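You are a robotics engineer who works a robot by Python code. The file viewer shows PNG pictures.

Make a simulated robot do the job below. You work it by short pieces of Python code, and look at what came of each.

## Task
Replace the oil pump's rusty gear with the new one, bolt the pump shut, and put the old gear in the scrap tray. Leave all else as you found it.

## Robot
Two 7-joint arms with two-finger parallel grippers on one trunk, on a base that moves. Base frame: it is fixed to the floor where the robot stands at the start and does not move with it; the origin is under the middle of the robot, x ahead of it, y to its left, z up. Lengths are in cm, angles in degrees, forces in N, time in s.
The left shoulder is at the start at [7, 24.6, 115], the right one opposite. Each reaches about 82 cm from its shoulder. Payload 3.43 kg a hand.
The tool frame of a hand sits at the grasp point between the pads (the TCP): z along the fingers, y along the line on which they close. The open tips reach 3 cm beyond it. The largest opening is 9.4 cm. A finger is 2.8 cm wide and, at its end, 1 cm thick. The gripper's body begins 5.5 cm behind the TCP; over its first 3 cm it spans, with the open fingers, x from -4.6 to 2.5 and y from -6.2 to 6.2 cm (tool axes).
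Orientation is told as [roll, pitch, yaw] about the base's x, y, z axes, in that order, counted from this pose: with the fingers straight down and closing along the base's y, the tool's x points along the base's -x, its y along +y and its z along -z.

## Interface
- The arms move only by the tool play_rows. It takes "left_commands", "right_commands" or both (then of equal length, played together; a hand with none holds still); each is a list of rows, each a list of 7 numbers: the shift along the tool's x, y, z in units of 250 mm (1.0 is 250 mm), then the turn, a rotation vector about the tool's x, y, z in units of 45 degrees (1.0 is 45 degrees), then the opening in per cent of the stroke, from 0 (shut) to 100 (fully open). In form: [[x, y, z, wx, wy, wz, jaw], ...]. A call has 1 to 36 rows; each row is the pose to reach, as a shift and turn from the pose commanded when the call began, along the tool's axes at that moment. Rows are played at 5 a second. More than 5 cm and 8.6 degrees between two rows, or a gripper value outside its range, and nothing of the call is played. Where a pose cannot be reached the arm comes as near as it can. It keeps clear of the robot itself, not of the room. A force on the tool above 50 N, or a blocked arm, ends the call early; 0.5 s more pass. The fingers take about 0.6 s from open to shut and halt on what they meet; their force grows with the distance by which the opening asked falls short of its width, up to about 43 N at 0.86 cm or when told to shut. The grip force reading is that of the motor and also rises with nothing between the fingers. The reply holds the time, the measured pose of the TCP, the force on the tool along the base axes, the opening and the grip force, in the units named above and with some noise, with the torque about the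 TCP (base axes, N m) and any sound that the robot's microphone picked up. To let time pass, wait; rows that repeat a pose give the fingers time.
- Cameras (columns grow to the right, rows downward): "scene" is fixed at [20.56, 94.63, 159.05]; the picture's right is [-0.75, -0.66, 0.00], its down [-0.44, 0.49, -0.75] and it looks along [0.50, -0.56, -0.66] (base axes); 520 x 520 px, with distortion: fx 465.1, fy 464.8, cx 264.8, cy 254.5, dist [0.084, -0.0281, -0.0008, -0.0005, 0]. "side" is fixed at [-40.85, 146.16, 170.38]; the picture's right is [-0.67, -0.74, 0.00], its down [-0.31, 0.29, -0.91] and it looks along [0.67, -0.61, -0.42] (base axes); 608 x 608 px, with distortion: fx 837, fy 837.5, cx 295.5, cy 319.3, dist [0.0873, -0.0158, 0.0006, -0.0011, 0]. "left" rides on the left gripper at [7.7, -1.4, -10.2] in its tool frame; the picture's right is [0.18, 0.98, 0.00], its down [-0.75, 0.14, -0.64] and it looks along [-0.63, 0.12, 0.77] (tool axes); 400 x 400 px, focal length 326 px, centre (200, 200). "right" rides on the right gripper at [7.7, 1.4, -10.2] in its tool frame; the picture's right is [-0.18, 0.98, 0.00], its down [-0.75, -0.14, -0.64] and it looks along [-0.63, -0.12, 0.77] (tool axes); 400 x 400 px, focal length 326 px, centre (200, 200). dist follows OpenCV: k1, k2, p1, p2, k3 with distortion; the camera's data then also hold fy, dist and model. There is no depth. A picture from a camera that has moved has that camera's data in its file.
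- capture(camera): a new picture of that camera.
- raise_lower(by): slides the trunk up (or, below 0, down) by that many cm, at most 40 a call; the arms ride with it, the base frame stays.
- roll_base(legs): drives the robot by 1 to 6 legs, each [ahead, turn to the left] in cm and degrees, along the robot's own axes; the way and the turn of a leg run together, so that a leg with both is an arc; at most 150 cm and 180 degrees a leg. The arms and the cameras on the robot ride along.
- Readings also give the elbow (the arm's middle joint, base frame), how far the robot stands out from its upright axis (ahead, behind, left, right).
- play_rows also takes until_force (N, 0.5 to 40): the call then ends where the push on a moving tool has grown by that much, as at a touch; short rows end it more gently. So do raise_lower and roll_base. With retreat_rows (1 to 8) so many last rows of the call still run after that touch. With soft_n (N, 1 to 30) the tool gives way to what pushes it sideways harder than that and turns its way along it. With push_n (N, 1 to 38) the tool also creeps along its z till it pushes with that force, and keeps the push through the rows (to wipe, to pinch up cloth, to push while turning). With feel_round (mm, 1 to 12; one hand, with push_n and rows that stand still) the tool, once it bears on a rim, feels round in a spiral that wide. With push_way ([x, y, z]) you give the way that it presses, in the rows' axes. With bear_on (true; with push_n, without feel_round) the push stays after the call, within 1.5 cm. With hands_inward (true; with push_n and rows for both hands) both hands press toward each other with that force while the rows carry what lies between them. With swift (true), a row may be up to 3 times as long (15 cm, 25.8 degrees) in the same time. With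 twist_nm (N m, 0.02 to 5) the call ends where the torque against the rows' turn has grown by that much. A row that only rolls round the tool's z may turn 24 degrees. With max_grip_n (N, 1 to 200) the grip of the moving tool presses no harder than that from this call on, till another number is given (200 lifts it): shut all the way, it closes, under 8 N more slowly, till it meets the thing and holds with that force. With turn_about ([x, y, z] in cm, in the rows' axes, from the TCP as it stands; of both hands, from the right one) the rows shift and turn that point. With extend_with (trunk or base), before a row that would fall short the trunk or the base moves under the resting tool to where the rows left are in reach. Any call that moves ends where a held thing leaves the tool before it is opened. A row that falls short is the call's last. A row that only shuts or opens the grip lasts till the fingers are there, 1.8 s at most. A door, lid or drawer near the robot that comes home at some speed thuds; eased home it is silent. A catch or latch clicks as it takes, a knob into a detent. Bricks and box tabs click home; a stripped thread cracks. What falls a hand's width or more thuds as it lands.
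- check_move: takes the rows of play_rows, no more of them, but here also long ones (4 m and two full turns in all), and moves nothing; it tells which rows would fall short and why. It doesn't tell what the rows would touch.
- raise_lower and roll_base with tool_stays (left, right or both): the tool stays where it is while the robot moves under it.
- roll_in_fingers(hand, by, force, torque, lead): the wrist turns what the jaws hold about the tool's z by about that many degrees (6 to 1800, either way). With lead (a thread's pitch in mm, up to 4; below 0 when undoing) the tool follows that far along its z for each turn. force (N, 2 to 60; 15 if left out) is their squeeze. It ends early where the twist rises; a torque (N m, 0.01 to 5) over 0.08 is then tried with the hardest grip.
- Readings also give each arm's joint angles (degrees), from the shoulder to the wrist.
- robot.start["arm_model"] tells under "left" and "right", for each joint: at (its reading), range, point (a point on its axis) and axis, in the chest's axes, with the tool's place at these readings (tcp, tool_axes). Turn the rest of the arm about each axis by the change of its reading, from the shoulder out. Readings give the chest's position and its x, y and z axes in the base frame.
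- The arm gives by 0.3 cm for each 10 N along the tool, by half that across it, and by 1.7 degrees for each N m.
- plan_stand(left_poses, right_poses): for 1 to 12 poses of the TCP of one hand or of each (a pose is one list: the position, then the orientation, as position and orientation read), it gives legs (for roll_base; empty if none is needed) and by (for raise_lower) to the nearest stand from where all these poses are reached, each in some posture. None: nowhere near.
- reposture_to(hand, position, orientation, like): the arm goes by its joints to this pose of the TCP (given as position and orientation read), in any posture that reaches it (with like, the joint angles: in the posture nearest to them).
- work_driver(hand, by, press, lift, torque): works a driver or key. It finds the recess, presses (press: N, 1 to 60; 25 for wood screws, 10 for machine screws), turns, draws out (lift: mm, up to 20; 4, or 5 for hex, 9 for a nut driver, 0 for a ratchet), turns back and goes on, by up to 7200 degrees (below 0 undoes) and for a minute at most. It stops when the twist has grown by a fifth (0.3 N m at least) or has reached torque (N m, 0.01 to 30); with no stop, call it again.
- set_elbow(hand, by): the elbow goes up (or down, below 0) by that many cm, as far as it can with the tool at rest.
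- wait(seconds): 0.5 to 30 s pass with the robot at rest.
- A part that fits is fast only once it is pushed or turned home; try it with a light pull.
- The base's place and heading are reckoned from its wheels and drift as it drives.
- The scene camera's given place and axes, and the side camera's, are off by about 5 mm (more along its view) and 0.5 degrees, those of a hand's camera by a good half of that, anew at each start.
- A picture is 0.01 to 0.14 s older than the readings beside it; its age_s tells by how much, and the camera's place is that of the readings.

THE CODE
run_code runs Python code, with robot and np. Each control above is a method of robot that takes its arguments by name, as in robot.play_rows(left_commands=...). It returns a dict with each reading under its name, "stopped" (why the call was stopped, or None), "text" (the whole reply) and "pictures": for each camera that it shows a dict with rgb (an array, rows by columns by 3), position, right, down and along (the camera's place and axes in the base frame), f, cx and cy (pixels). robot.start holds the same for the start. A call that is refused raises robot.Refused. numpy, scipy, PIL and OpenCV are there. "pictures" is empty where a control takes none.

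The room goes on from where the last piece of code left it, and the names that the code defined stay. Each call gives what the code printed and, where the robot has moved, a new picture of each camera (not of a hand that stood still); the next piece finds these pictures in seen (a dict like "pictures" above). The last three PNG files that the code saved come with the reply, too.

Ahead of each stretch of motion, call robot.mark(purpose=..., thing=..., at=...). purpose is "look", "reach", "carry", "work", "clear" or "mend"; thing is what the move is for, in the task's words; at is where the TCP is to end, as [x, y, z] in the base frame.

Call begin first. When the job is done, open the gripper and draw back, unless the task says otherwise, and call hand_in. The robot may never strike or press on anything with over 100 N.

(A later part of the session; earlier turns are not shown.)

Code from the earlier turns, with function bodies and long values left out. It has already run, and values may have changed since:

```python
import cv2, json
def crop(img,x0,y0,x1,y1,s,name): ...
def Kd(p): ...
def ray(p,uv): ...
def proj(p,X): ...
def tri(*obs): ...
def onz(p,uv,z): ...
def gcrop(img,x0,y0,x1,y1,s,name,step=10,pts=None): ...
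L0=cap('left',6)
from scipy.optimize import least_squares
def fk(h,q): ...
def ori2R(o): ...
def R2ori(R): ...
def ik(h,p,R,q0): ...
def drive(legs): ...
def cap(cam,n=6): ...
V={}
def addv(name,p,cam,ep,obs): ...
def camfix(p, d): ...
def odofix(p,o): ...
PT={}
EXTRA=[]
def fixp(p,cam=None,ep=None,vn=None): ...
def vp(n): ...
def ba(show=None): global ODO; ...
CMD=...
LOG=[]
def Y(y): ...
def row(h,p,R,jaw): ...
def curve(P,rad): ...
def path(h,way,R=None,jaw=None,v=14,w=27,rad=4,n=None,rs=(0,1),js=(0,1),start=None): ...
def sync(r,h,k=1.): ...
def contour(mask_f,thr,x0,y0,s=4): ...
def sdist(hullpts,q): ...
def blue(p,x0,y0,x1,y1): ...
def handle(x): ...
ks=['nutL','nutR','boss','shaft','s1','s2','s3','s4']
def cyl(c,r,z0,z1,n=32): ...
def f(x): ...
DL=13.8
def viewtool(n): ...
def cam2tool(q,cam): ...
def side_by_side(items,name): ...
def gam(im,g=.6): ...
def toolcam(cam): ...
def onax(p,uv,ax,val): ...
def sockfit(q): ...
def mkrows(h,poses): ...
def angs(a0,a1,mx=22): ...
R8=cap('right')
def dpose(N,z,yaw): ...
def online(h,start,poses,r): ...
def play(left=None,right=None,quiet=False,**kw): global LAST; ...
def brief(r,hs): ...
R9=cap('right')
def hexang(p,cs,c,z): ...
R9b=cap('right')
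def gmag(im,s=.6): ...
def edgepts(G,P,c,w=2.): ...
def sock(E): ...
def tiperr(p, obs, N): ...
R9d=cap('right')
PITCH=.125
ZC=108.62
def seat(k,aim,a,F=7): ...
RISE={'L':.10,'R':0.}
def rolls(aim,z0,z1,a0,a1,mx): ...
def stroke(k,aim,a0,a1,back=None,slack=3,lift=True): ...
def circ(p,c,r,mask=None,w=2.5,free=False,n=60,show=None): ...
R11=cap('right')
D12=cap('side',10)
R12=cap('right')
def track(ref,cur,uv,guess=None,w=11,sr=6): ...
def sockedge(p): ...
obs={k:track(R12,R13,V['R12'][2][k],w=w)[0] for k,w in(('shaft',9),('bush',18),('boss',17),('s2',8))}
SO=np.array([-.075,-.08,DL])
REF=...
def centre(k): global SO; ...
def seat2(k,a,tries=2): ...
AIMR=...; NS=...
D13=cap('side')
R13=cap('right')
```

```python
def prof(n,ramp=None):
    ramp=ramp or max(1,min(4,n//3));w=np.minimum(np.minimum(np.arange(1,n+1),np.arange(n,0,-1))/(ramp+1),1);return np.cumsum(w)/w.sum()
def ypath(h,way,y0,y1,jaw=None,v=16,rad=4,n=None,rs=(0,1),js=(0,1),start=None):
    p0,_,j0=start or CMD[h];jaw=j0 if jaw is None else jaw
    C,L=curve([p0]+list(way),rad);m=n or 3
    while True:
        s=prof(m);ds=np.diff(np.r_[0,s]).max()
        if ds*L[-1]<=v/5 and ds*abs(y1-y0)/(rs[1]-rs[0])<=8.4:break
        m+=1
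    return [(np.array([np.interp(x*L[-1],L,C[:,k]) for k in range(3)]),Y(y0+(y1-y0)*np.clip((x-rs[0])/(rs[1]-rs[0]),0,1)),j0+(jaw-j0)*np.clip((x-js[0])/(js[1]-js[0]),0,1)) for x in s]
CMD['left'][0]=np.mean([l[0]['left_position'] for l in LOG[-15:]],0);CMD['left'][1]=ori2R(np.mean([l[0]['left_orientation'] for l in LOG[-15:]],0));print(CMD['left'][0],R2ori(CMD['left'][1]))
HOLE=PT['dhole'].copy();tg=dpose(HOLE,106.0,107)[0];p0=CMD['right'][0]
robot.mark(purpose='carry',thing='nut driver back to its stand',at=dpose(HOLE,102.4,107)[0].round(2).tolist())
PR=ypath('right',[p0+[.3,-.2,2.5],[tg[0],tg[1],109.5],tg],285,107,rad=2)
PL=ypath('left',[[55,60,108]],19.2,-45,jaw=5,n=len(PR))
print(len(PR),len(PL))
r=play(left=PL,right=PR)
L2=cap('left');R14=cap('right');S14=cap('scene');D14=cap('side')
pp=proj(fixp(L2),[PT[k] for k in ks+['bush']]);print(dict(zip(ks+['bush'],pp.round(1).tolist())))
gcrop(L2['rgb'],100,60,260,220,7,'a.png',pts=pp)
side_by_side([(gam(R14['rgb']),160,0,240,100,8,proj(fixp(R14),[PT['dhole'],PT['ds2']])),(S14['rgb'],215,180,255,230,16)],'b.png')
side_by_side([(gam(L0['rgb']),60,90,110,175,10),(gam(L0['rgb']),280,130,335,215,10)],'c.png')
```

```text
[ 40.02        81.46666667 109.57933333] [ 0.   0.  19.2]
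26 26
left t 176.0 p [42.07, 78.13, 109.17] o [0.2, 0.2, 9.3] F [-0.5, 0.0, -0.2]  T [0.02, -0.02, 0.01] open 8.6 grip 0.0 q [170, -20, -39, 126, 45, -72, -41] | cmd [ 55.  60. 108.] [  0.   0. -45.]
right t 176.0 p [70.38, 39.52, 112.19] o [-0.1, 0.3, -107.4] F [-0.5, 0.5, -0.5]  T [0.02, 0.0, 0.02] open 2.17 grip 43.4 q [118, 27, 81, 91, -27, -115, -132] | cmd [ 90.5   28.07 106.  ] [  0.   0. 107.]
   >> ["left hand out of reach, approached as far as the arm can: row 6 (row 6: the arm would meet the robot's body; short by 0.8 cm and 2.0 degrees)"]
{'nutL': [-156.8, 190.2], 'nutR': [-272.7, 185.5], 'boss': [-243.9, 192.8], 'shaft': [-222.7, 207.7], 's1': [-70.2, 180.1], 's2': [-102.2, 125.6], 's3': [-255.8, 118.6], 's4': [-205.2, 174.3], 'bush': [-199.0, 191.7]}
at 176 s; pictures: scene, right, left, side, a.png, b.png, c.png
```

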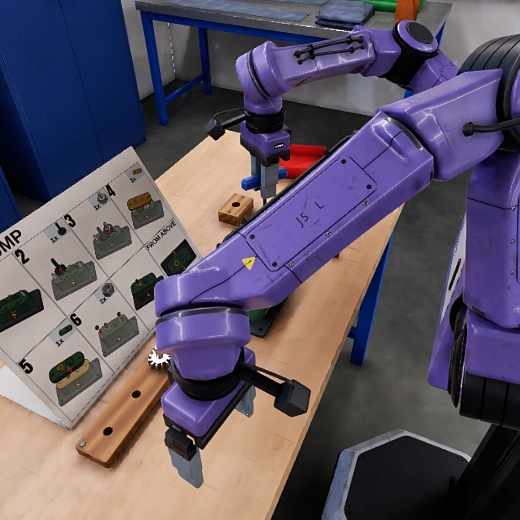

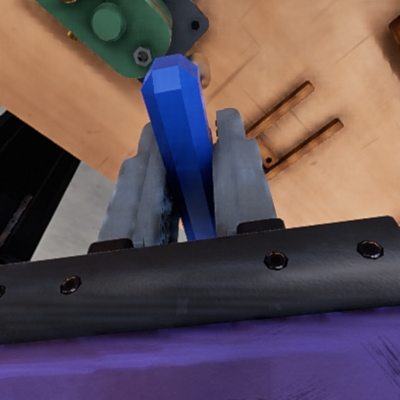

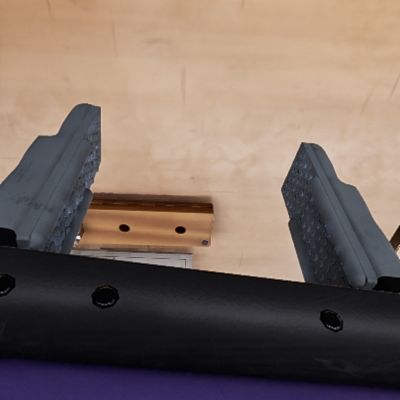

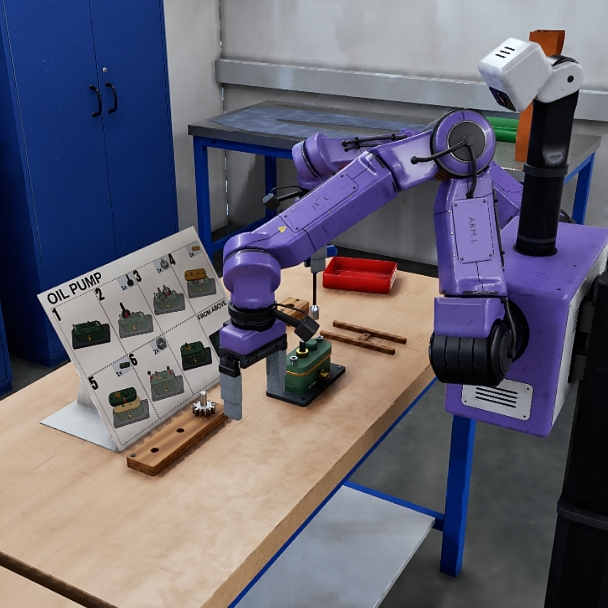

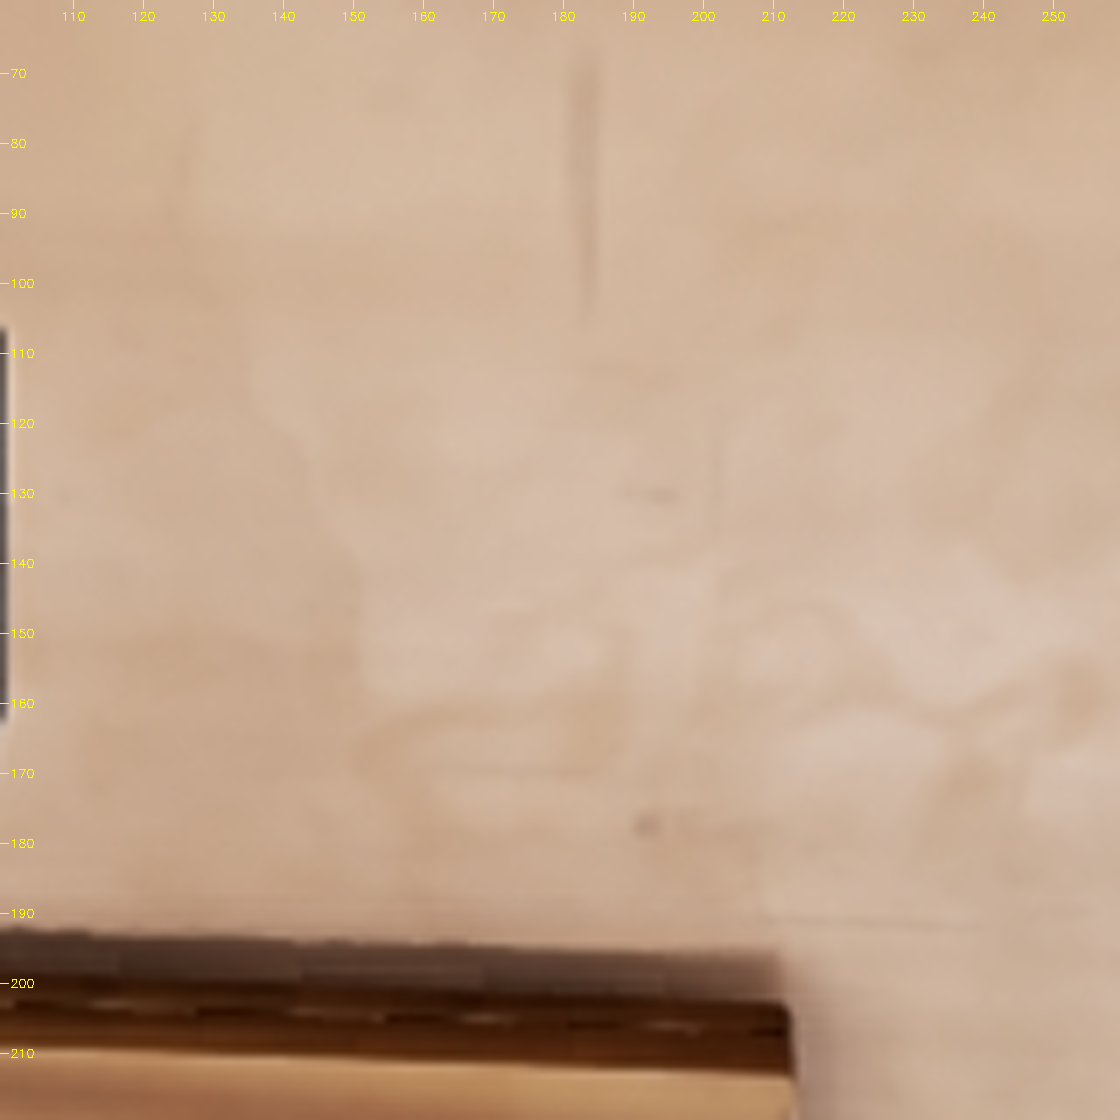

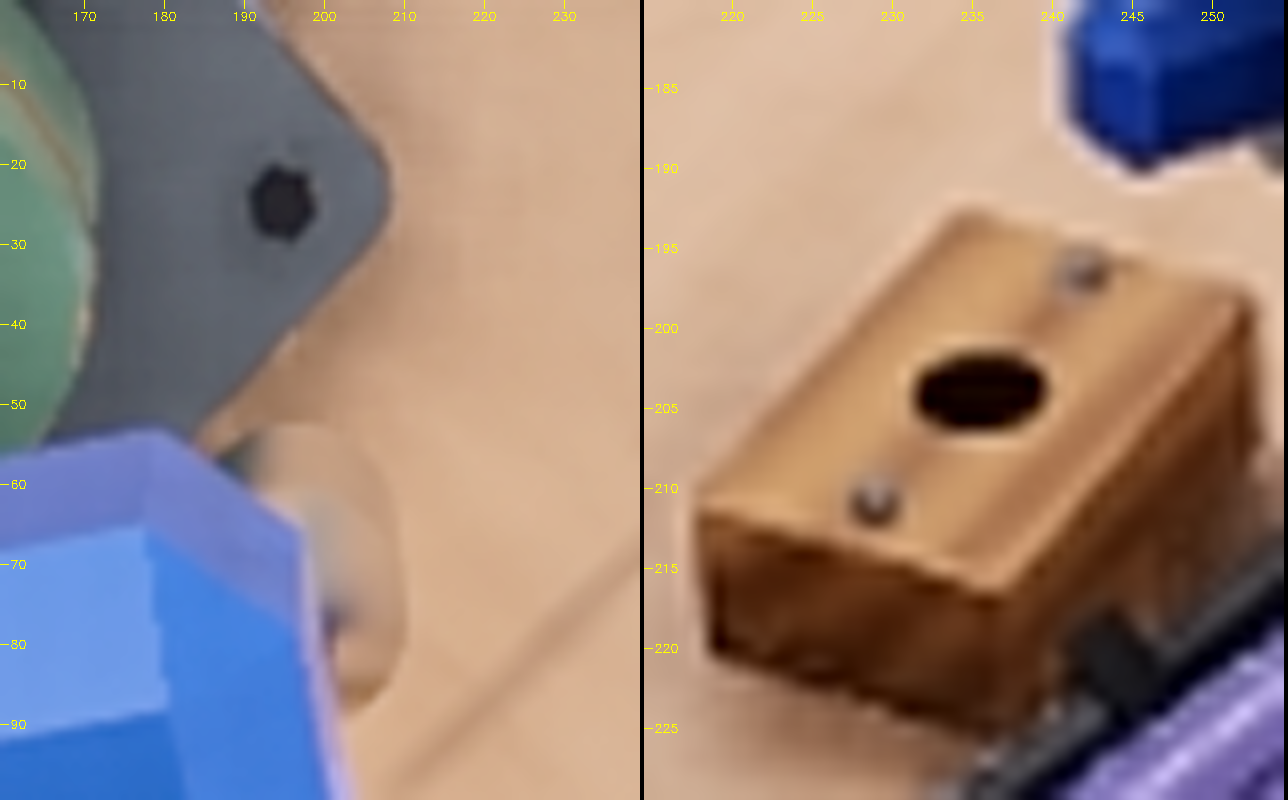

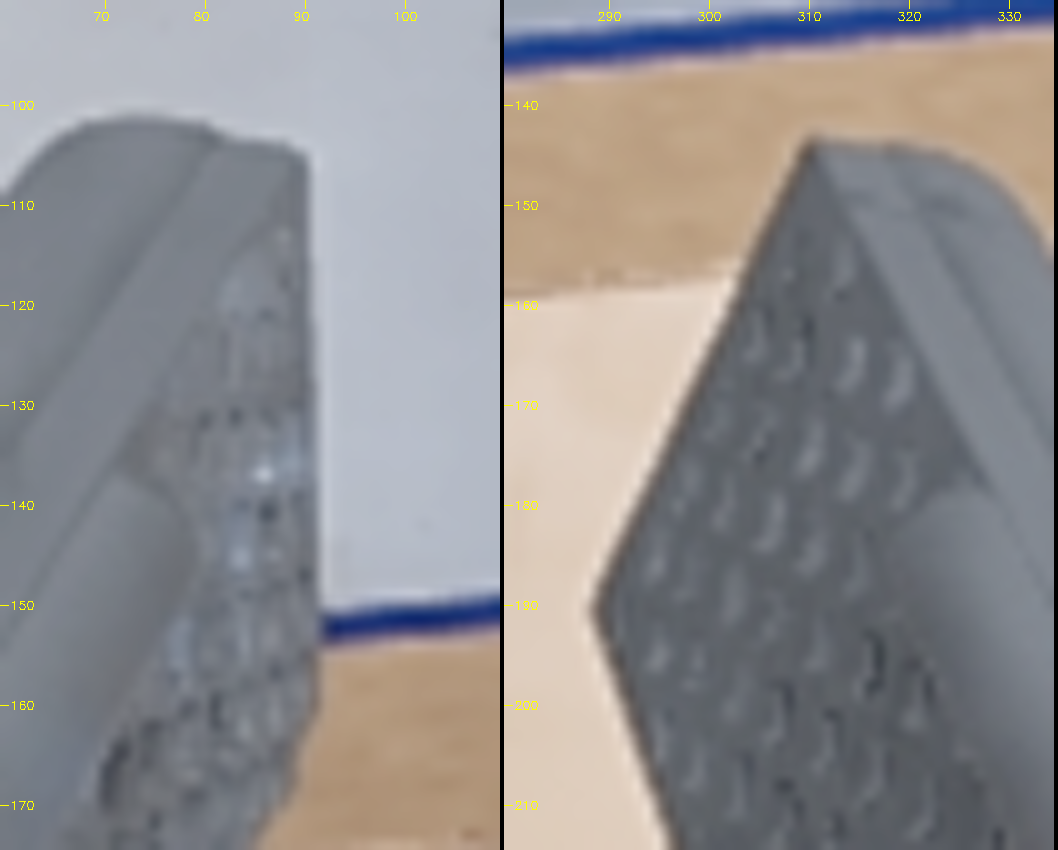

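```python
CMD['right']=list(PR[5]);sync(r,'left');CMD['left'][2]=PL[5][2]
_play=play
def play(left=None,right=None,quiet=False,check=True,**kw):
    d={h:x for h,x in(('left',left),('right',right)) if x};n=max(map(len,d.values()))
    if check:
        t=robot.check_move(**{h+'_commands':mkrows(h,list(d[h])+[d[h][-1]]*(n-len(d[h]))) for h in d})['text']
        if 'every row is in reach' not in t: raise RuntimeError(t)
    r=_play(left,right,quiet,**kw)
    if 'out of reach' in r['text']:
        for h in d:sync(r,h)
        raise RuntimeError(r['text'])
    return r
r=play(right=ypath('right',[[tg[0],tg[1],109.5],tg],R2ori(CMD['right'][1])[2]%360,107,rad=2))
R15=cap('right');S14=cap('scene')
side_by_side([(gam(R15['rgb']),160,0,240,100,8,proj(fixp(R15),[PT['dhole'],PT['ds2']])),(S14['rgb'],215,180,255,230,16)],'b.png')
CH=np.array(r['chest position']);CR=np.array(r['chest axes']).T
def ikw(h,p,R,q0):return ik(h,CR.T@(np.array(p)-CH),CR.T@R,np.array(q0,float))
q0=np.array(r['left_joint angles'])
q1,e=ikw('left',[55,60,108],Y(-45),[150,20,45,100,-5,-80,0]);print(q1.round(0),e)
for t in np.linspace(0,1,9):
    p,R,_=fk('left',q0+(q1-q0)*t);print((CH+CR@p).round(1),R2ori(CR@R).round(0))
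for y in(-43,-103):
    for N in('nutL','nutR'):print(N,y,ikw('left',PT[N]+[0,0,3],Y(y),q1)[0].round(0))
```

```text
right t 180.8 p [90.58, 27.79, 105.77] o [0.3, 0.1, 107.0] F [0.5, 0.0, -2.1]  T [-0.02, -0.01, -0.02] open 2.17 grip 43.1 q [122, 22, 44, 58, -18, -98, -37] | cmd [ 90.5   28.07 106.  ] [  0.   0. 107.]
[163.  32.  30. 121. -18. -77.   2.] 0.0005343887278042559
[ 42.2  78.3 109.2] [0. 0. 9.]
[ 42.9  75.7 106.1] [-5.  8.  3.]
[ 43.7  73.1 104. ] [-9. 13. -5.]
[ 44.8  70.5 102.7] [-12.  15. -14.]
[ 46.2  68.1 102.1] [-13.  16. -22.]
[ 48.   65.7 102.2] [-13.  14. -30.]
[ 50.2  63.6 103.2] [-10.  11. -36.]
[ 52.5  61.6 105.1] [ -6.   6. -41.]
[ 55.  60. 108.] [ -0.   0. -45.]
nutL -43 [141.  10.  37. 105. -21. -61.   6.]
nutR -43 [137.  -5.  44.  93. -14. -64.  12.]
nutL -103 [132.  19.  48. 105. -34. -71. -42.]
nutR -103 [128.   2.  53.  93. -27. -72. -37.]
at 181 s; pictures: scene, right, side, b.png
```

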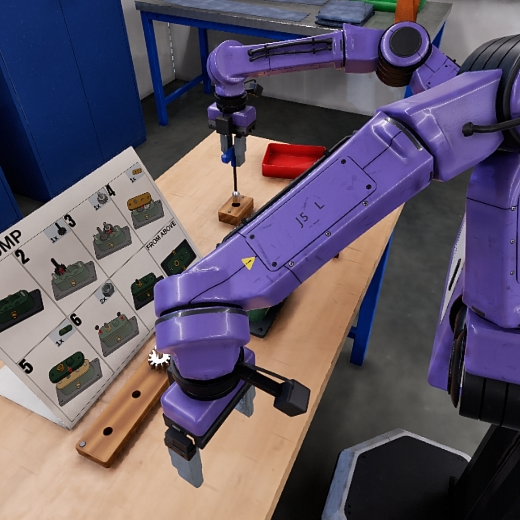

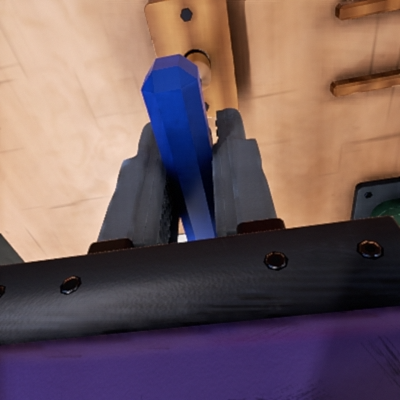

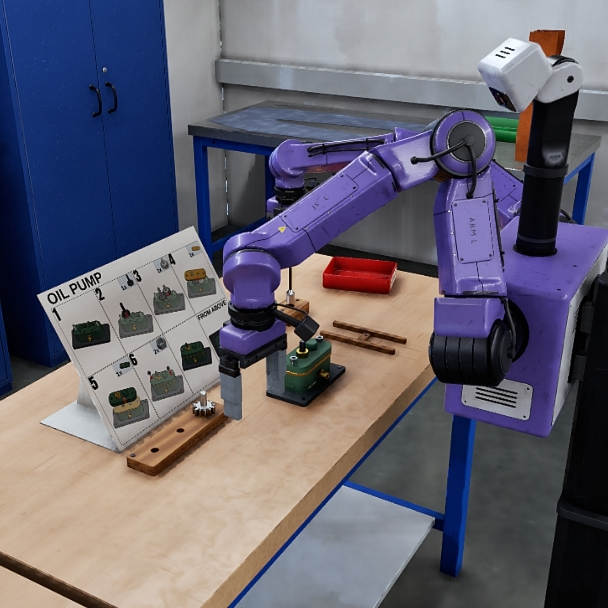

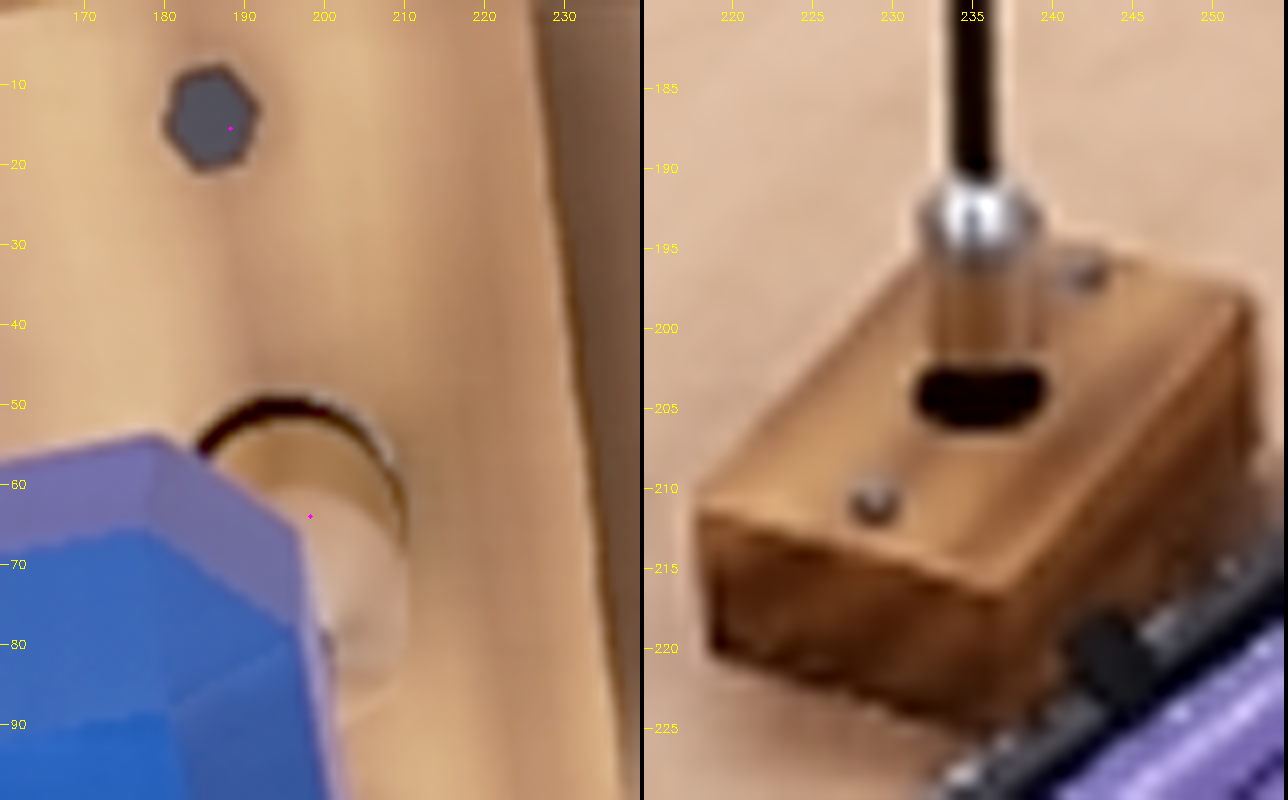

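```python
def viewfit(p,obs,sp=.08,sa=.08):
    ks_=list(obs)
    def f(d):return np.r_[d/np.array([sp,sp,sp,sa,sa,sa]),((proj(fixp(p,vn=d),[PT[k] for k in ks_])-np.array([obs[k] for k in ks_]))/.3).ravel()]
    d=least_squares(f,np.zeros(6)).x;return (*cam2tool(camfix(p,d),p['cam']),fixp(p,vn=d))
o=circ(R15,PT['dhole'],1.1,None,w=3,free=True);print(o)
t,R,_=viewfit(R15,{'ds2':(185.8,14.2),'dhole':(196.2,63.2)});print(cam2tool(R15,'right')[0],t,R2ori(R));e=PT['dhole']-(t+R@SO);print(e)
CMD['right'][0][2]=105.85
c=CMD['right'];AIMH=c[0]+c[1]@SO+e
if np.hypot(e[0],e[1])<.3:
    r=play(right=[dpose(AIMH,z,107) for z in [105.6,105.3,105,104.7,104.4,104,103.6,103.2,102.9,102.7,102.5,102.35,102.2]],until_force=5)
```

```text
(array([195.54252561,  64.25435155]), array([90.75353881, 28.22887838,  1.07209428]), np.float64(0.45))
[ 90.71921323  27.91557198 105.74533052] [ 90.57341759  27.96318308 105.74329582] [ 1.07032724e-01 -7.81690324e-02  1.06904489e+02]
[-0.04486027  0.09370688 -1.07122441]
right t 183.9 p [90.41, 28.05, 102.42] o [0.0, 0.0, 107.0] F [1.8, -0.1, 3.3]  T [-0.02, -0.11, -0.03] open 2.17 grip 43.5 q [120, 23, 43, 60, -21, -92, -39] | cmd [ 90.45  28.16 102.2 ] [  0.   0. 107.]
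at 184 s; pictures: scene, right, side
```

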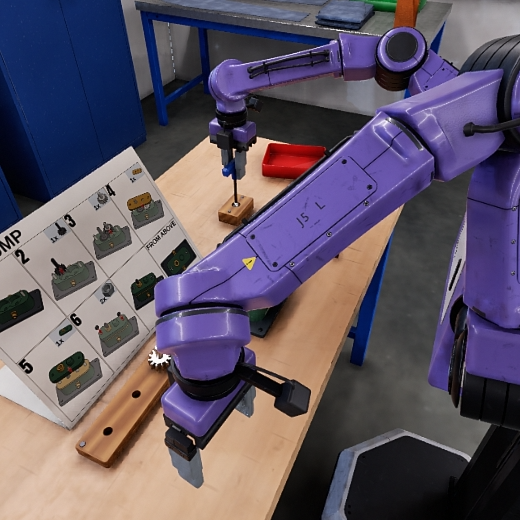

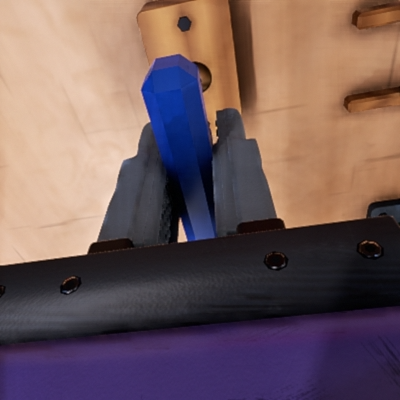

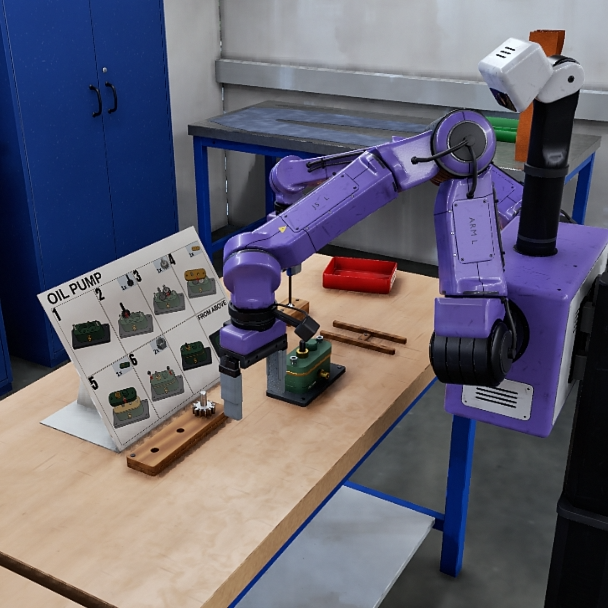

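```python
robot.mark(purpose='clear',thing='nut driver',at=[74,24,110])
p=CMD['right'][0]+[.08,0,.18]
P_=[(p,Y(107),3.0),(p,Y(107),5.0),(p,Y(107),5.5)]
P_+=ypath('right',[p+[0,0,7.6],[74,24,110]],107,107,jaw=8,start=P_[-1],rad=2.5)
r=play(right=P_)
robot.mark(purpose='reach',thing='left nut',at=[63.6,51.4,98.4])
r=robot.reposture_to(hand='left',position=[56,60,108],orientation=[0,0,-50],like=[float(x) for x in ikw('left',[56,60,108],Y(-50),[150,22,40,115,-10,-78,0])[0]])
print(r['text'])
CMD['left']=[np.array([56.,60,108]),Y(-50),CMD['left'][2]]
L3=cap('left');R16=cap('right')
pp=proj(fixp(L3),[PT[k] for k in ks+['bush']]);print(dict(zip(ks+['bush'],pp.round(1).tolist())))
gcrop(L3['rgb'],90,90,270,250,7,'a.png',pts=pp)
gcrop(R16['rgb'],60,0,340,260,4,'b.png',step=20)
```

```text
right t 187.1 p [74.0, 23.88, 110.21] o [-0.1, -0.2, 107.0] F [-0.4, 0.4, -0.3]  T [0.03, -0.05, 0.03] open 7.96 grip 0.0 q [151, 42, 39, 107, -22, -94, -19] | cmd [ 74.  24. 110.] [  0.   0. 107.]
time: 189.9
left_position: [56.01, 59.97, 108.07]
left_orientation: [0.0, 0.0, -49.7]
left_ft_force: [-1.0, -0.4, -0.5]
left_wrist_torque: [0.06, 0.02, 0.0]
left_opening: 8.6
left_grip_force: 0.0
left_joint angles: [155.2, 38.1, 38.6, 118.5, -23.3, -84.5, 5.4]
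left_elbow: [27.36, 74.56, 135.67]
right_position: [74.02, 23.88, 110.18]
right_orientation: [0.2, -0.2, 107.0]
right_ft_force: [-0.4, 0.1, 0.8]
right_wrist_torque: [0.0, -0.01, 0.01]
right_opening: 7.96
right_grip_force: 0.1
right_joint angles: [151.0, 41.7, 38.9, 106.9, -22.3, -93.8, -18.7]
right_elbow: [55.81, -3.62, 134.0]
trunk travel left (down, up): [-73.1, 10.9]
robot x, y, heading: [22.52, 29.53, 19.3]
stands out: [52.3, 27.2, 48.7, 50.5]
chest position: [22.62, 29.71, 115.14]
chest axes: [[0.9441, 0.3298, -0.0002], [-0.3298, 0.9441, 0.0], [0.0002, 0.0, 1.0]]
{'nutL': [176.0, 201.4], 'nutR': [126.8, 261.7], 'boss': [140.1, 250.6], 'shaft': [155.3, 243.9], 's1': [218.4, 162.1], 's2': [161.8, 129.6], 's3': [102.2, 220.9], 's4': [151.4, 241.9], 'bush': [157.5, 226.7]}
at 190 s; pictures: scene, right, left, side, a.png, b.png
```

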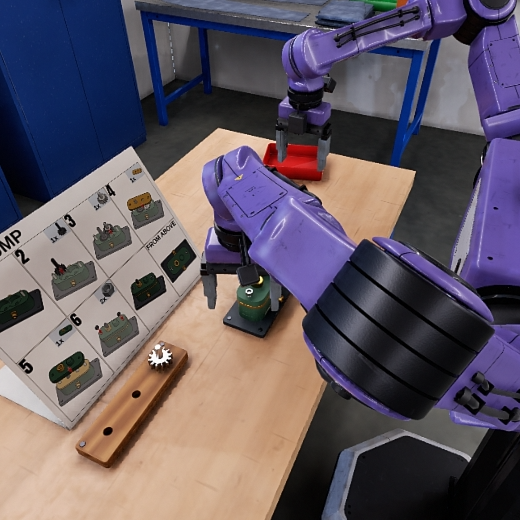

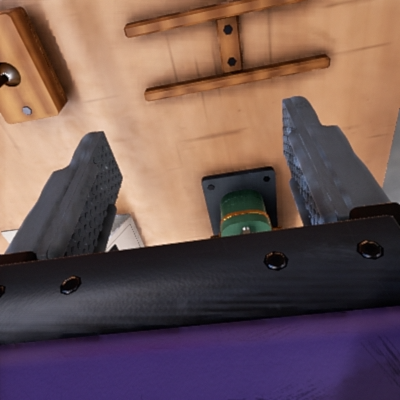

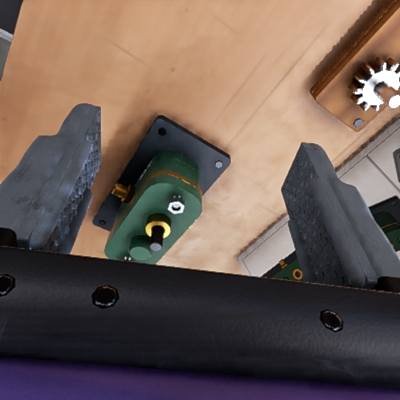

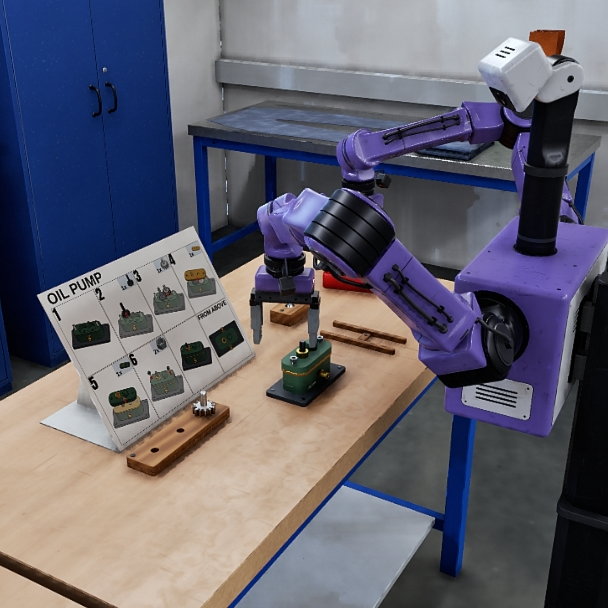

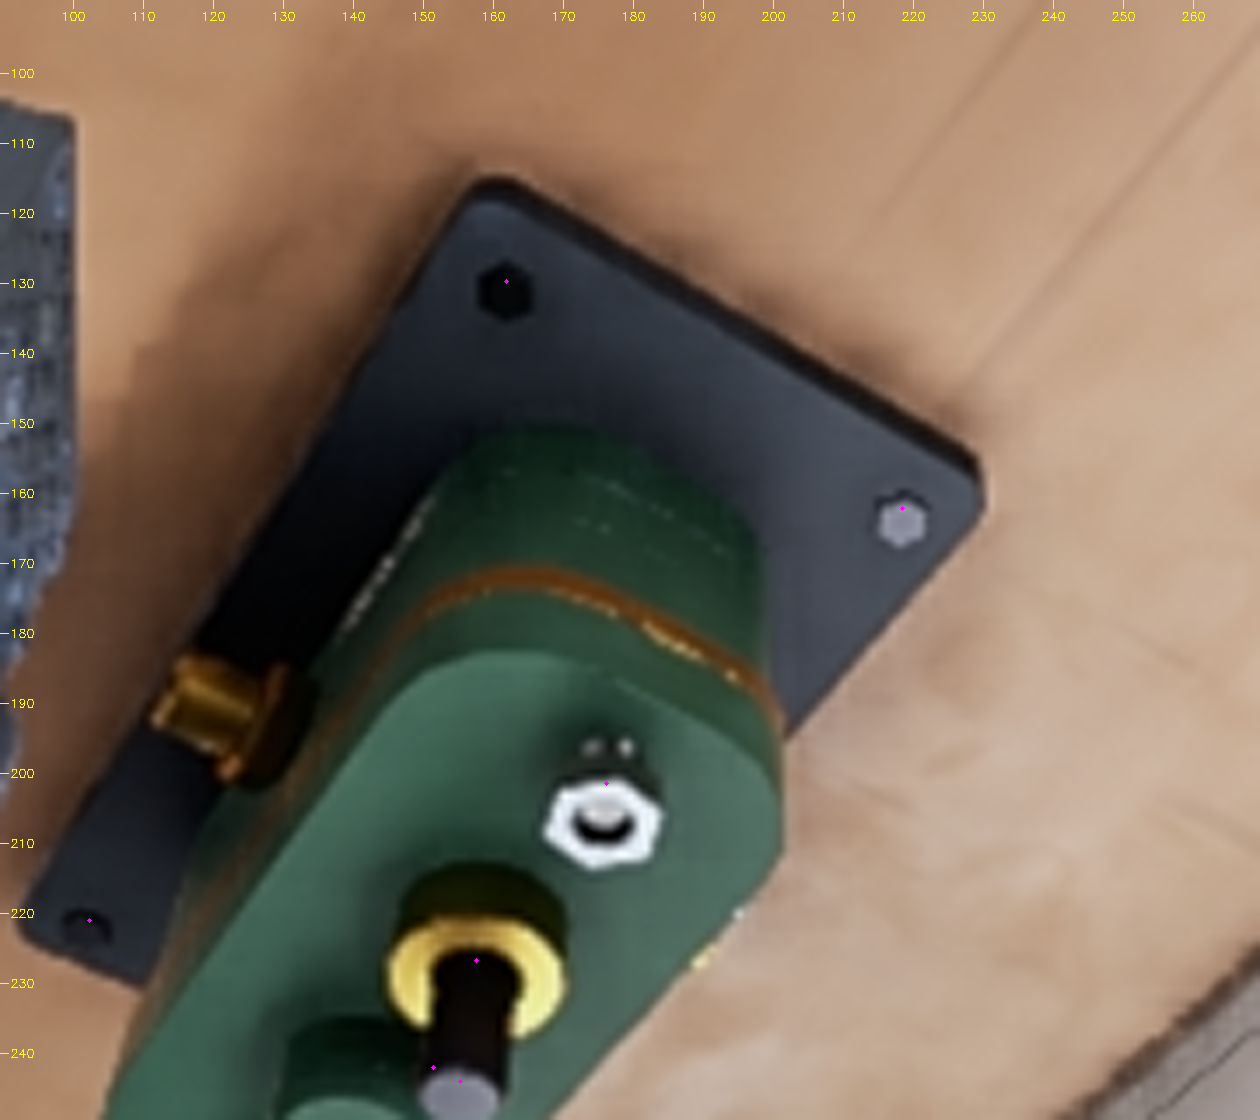

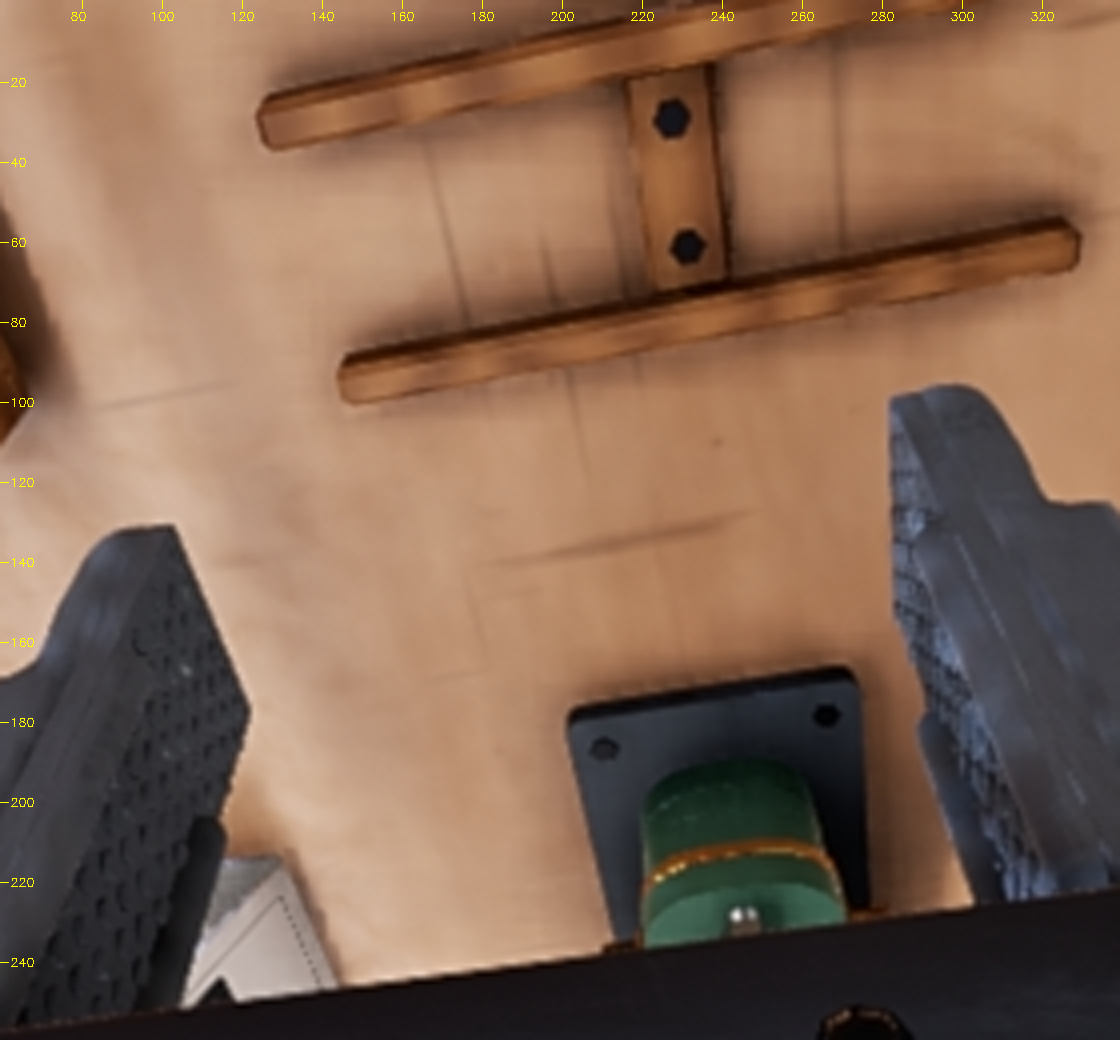

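```python
addv('L3',L3,'left',1,{'s2':(161.6,131.4),'s1':(218.4,164.2),'s3':(101.8,222.6),'bush':(157.5,229.3),'shaft':(155.2,246.5),'nLup':(175.8,207)})
addv('R12',R12,'right',1,{'nLup':(319.2,105.4)})
addv('D12',D12,'side',0,{'nLup':(293.1,357.1)})
addv('R16',R16,'right',1,{'s4':(210.7,186.7),'s3':(265.9,178.4),'rsc':(227.4,29.2),'r1a':(145.5,95.5),'r1b':(329,61.3),'r2a':(125.2,31)})
TIPS={'left':[(9.39,-1,1,(90.3,104.5)),(9.39,-1,-1,(91.7,160)),(9.39,1,1,(309.8,143)),(9.39,1,-1,(288,190.5))],
'right':[(9.38,-1,1,(87.8,133)),(9.38,-1,-1,(109,179)),(9.38,1,1,(298.8,96.2)),(5.98,-1,1,(122.5,127.3)),(5.98,-1,-1,(141,174)),(5.98,1,1,(259.5,103.5)),(2.17,1,1,(216,110.5))]}
def tipres():
    return np.concatenate([((proj(toolcam(c),[[1.36*sx,sy*(o/2+.09),3] for o,sy,sx,_ in T_])-np.array([t[3] for t in T_]))/.9).ravel() for c,T_ in TIPS.items()])
EXTRA.append(tipres)
ba(['nutL','nutR','nLup','bush','shaft','boss','s1','s2','s3','s4','gtop','r1a','r1b','r2a','rsc','dhole']);print(tipres().round(1))
NL=PT['nutL'].copy();NR=PT['nutR'].copy()
r=play(left=ypath('left',[[NL[0],NL[1],104],[NL[0],NL[1],100.6]],-50,-103,jaw=2.1,rad=3,rs=(0,.85),js=(0,.8),v=10))
L4=cap('left')
pp=proj(fixp(L4),[PT[k] for k in ks+['bush','nLup']]);print(dict(zip(ks+['bush','nLup'],pp.round(1).tolist())))
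gcrop(gam(L4['rgb'],.8),100,0,300,260,5,'a.png',pts=pp)
```

```text
cost 27.5 odo [-0.16  0.3   0.57]
scene [ 0.17  0.29  0.86 -0.   -0.27 -0.22] [0.28 0.24 0.21 0.14 0.17 0.2 ]
side [-0.08  0.32  0.14  0.03  0.2   0.14] [0.41 0.35 0.44 0.12 0.15 0.19]
left [-0.08 -0.32  0.31 -0.16  0.54 -0.15] [0.05 0.05 0.06 0.16 0.15 0.14]
right [ 0.18  0.16 -0.2  -0.36  0.18 -0.07] [0.03 0.03 0.05 0.09 0.07 0.07]
nutL [63.57 51.35 95.36] [0.03 0.03 0.07]
nutR [66.59 41.62 95.32] [0.03 0.03 0.06]
shaft [64.53 48.2  98.01] [0.02 0.02 0.06]
boss [65.63 44.79 96.16] [0.03 0.03 0.06]
bush [64.53 48.19 95.84] [0.03 0.03 0.08]
s1 [66.1  54.58 89.1 ] [0.04 0.03 0.09]
s2 [59.65 52.53 88.99] [0.03 0.03 0.08]
s3 [64.08 38.42 88.95] [0.04 0.04 0.08]
gtop [67.09 70.19 94.06] [0.05 0.05 0.09]
dhole [90.56 28.2  90.82] [0.05 0.05 0.1 ]
r1a [78.57 29.73 88.94] [0.06 0.06 0.13]
r1b [61.62 24.44 89.09] [0.1  0.09 0.16]
r2a [80.32 23.97 89.02] [0.1  0.09 0.2 ]
rsc [71.39 22.91 88.63] [0.05 0.05 0.1 ]
s4 [70.53 40.43 88.93] [0.04 0.05 0.12]
nLup [63.55 51.35 95.82] [0.03 0.03 0.07]
[-0.   0.  -0.2 -0.5 -0.4  0.4 -0.6 -0.4 -0.1 -0.2 -0.1  0.6  0.5  0.
  0.6 -0.6 -0.2  0.6 -0.3 -0.4 -0.3  0.2]
left t 192.5 p [63.68, 51.32, 100.53] o [0.2, 0.2, -102.8] F [-0.9, 1.0, 0.2]  T [0.0, 0.0, -0.01] open 2.09 grip 0.1 q [128, 24, 56, 105, -36, -80, -35] | cmd [ 63.57  51.35 100.6 ] [   0.    0. -103.]
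{'nutL': [199.4, 127.5], 'nutR': [247.3, 253.9], 'boss': [236.6, 230.6], 'shaft': [221.0, 209.4], 's1': [240.1, 25.0], 's2': [135.3, 64.4], 's3': [208.7, 223.9], 's4': [283.1, 204.8], 'bush': [218.6, 183.3], 'nLup': [199.1, 132.1]}
at 192 s; pictures: scene, left, side, a.png
```

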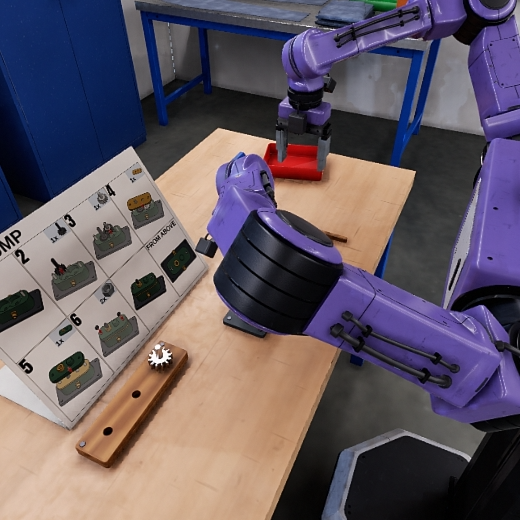

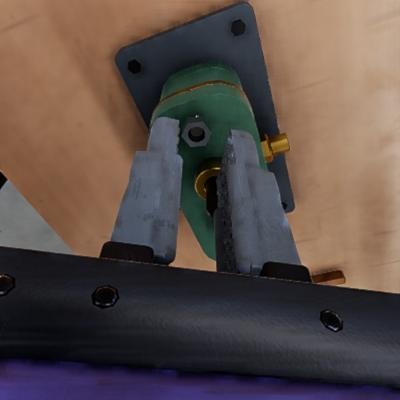

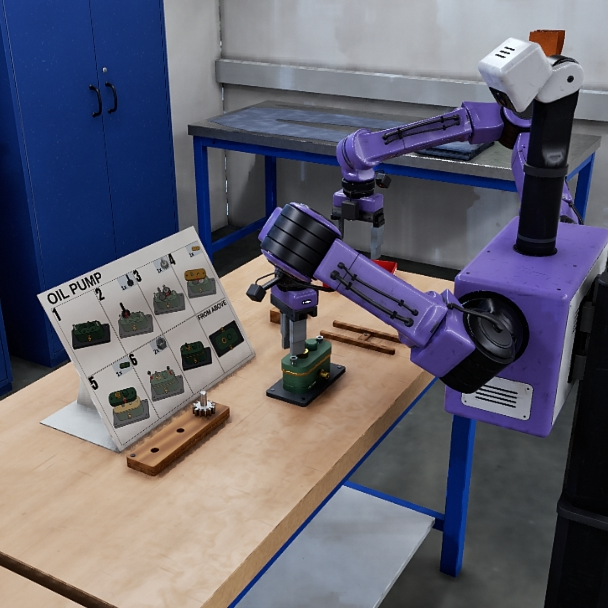

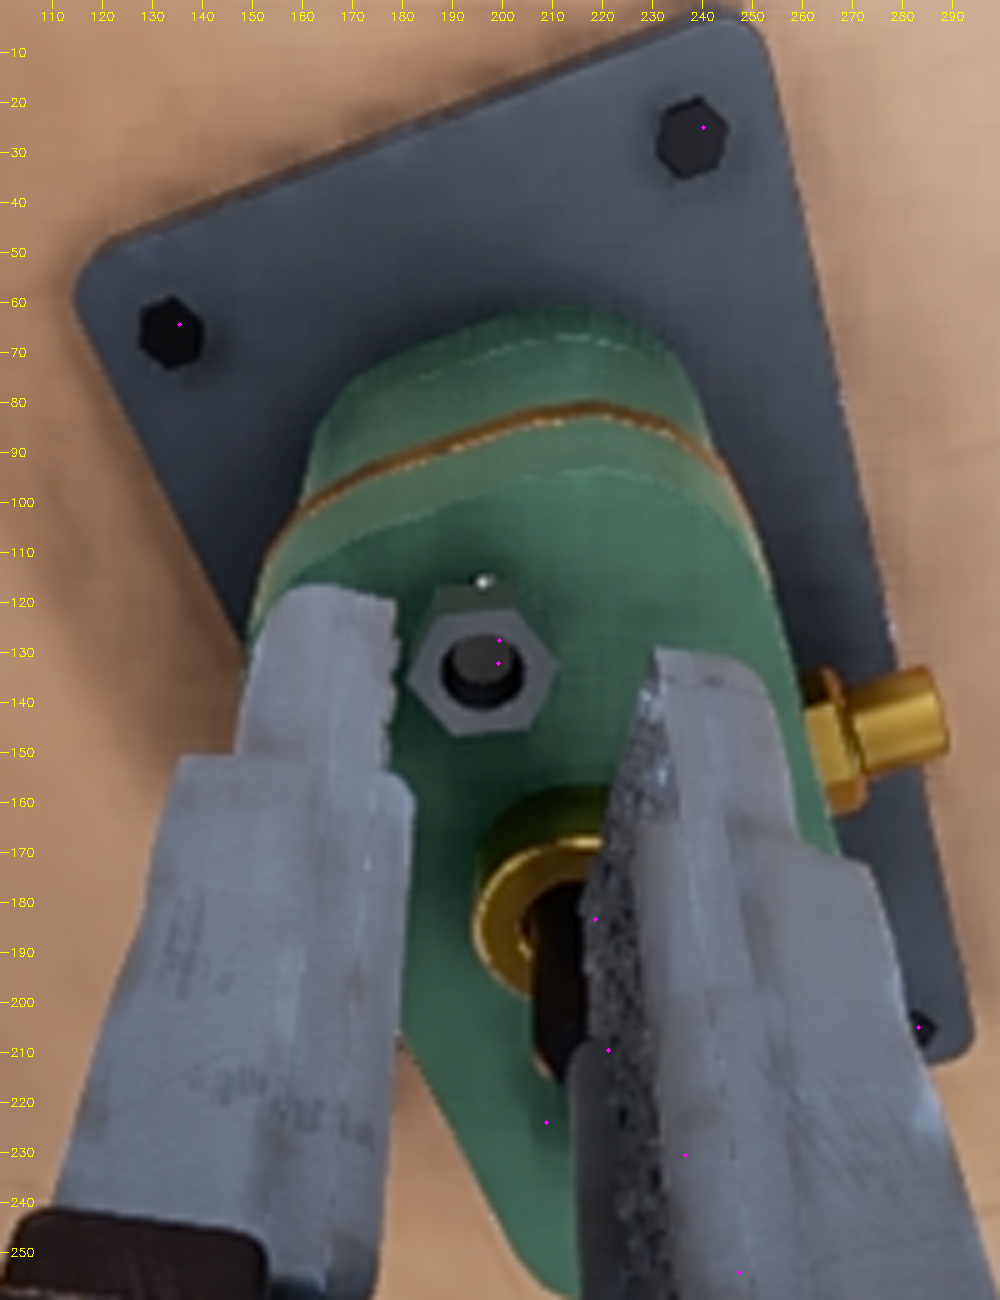

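```python
addv('L4',L4,'left',1,{'s2':(133.7,66),'s1':(237.8,27.2),'nLup':(196,133.8)})
TIPS['left']+=[(2.09,-1,1,(178.5,119.7)),(2.09,1,1,(230.5,128.8))]
ba(['nutL','nutR','nLup','bush'])
t,R=viewtool('L4');print(t.round(2),R2ori(R).round(2),cam2tool(L4,'left')[0].round(2),'nut in tool',(R.T@(PT['nLup']-t)).round(3))
hexang(vp('L4'),[(180.6,135),(188,121.5),(203,120.7),(211.3,132.7),(204,145.3),(189.7,146.7)],(196,133.8),PT['nLup'][2])
print([ (np.array(l[0]['left_position'])-l[1]['left'][0]).round(2) for l in LOG[-1:]])
```

```text
cost 31.4 odo [-0.12  0.28  0.6 ]
scene [ 0.18  0.29  0.85 -0.01 -0.26 -0.23] [0.28 0.23 0.2  0.14 0.17 0.2 ]
side [-0.06  0.3   0.15  0.02  0.21  0.13] [0.41 0.34 0.44 0.12 0.15 0.19]
left [-0.06 -0.3   0.29 -0.09  0.52 -0.17] [0.04 0.04 0.05 0.14 0.14 0.13]
right [ 0.18  0.17 -0.21 -0.34  0.2  -0.09] [0.03 0.03 0.05 0.09 0.07 0.07]
nutL [63.56 51.34 95.37] [0.03 0.03 0.07]
nutR [66.57 41.61 95.33] [0.03 0.03 0.06]
bush [64.51 48.18 95.85] [0.03 0.03 0.07]
nLup [63.51 51.34 95.85] [0.03 0.03 0.06]
[ 63.59  51.24 100.35] [   0.34    0.29 -102.72] [ 63.49  51.18 100.36] nut in tool [ 0.057 -0.125  4.503]
[0.76 0.75 0.77 0.75 0.76 0.79] [ 3. 58.  2.  3. 60.  4.] 1.7 [63.5  51.34 95.85]
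[array([ 0.11, -0.03, -0.07])]
at 192 s; pictures: none, as the robot has not moved
```

```python
FA={'L':CMD['left'][0][:2]+np.array([-.115,.057])};FZ={'L':98.42}
def fp(k,dz,y,j):return (np.r_[FA[k],FZ[k]+dz],Y(y),j)
P_=[fp('L',1.7,-104,2.1),fp('L',1.0,-106,2.1),fp('L',.35,-107,2.1),fp('L',0,-107,2.1),fp('L',0,-107,2.1),fp('L',0,-107,.7),fp('L',0,-107,.7),fp('L',0,-107,.7)]
r=play(left=P_)
L5=cap('left');D15=cap('side')
robot.mark(purpose='work',thing='left nut: turn it off its last threads',at=np.r_[FA['L'],98.5].round(2).tolist())
if abs(r['left_opening']-1.2)<.3 and np.linalg.norm(r['left_ft_force'])<12:
    r=play(left=[fp('L',0,-98,.7),fp('L',.01,-76,.7),fp('L',.02,-54,.7),fp('L',.02,-45,.7),fp('L',.14,-45,.7),fp('L',.14,-45,.7),fp('L',.14,-45,.7)])
L6=cap('left');D16=cap('side')
side_by_side([(gam(L5['rgb'],.8),130,90,260,230,5),(gam(L6['rgb'],.8),130,90,260,230,5)],'a.png')
side_by_side([(gam(d['rgb']),275,325,320,372,14) for d in [D15,D16]],'b.png')
```

```text
left t 194.5 p [63.5, 51.33, 98.32] o [0.0, 0.2, -107.1] F [2.2, 0.2, -0.1] [1.17, -0.03, 0.18] T [-0.02, -0.02, 0.0] open 1.24 grip 27.1 q [126, 24, 55, 106, -40, -78, -39] | cmd [63.46 51.41 98.42] [   0.    0. -107.]
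left t 196.0 p [63.45, 51.33, 98.34] o [-0.1, 0.0, -45.1] F [1.7, -1.4, -3.6] [0.95, -2.01, -2.43] T [-0.07, -0.05, -0.01] open 1.24 grip 26.9 q [136, 16, 43, 106, -29, -67, 12] | cmd [63.46 51.41 98.56] [  0.   0. -45.]
at 196 s; pictures: scene, left, side, a.png, b.png
```

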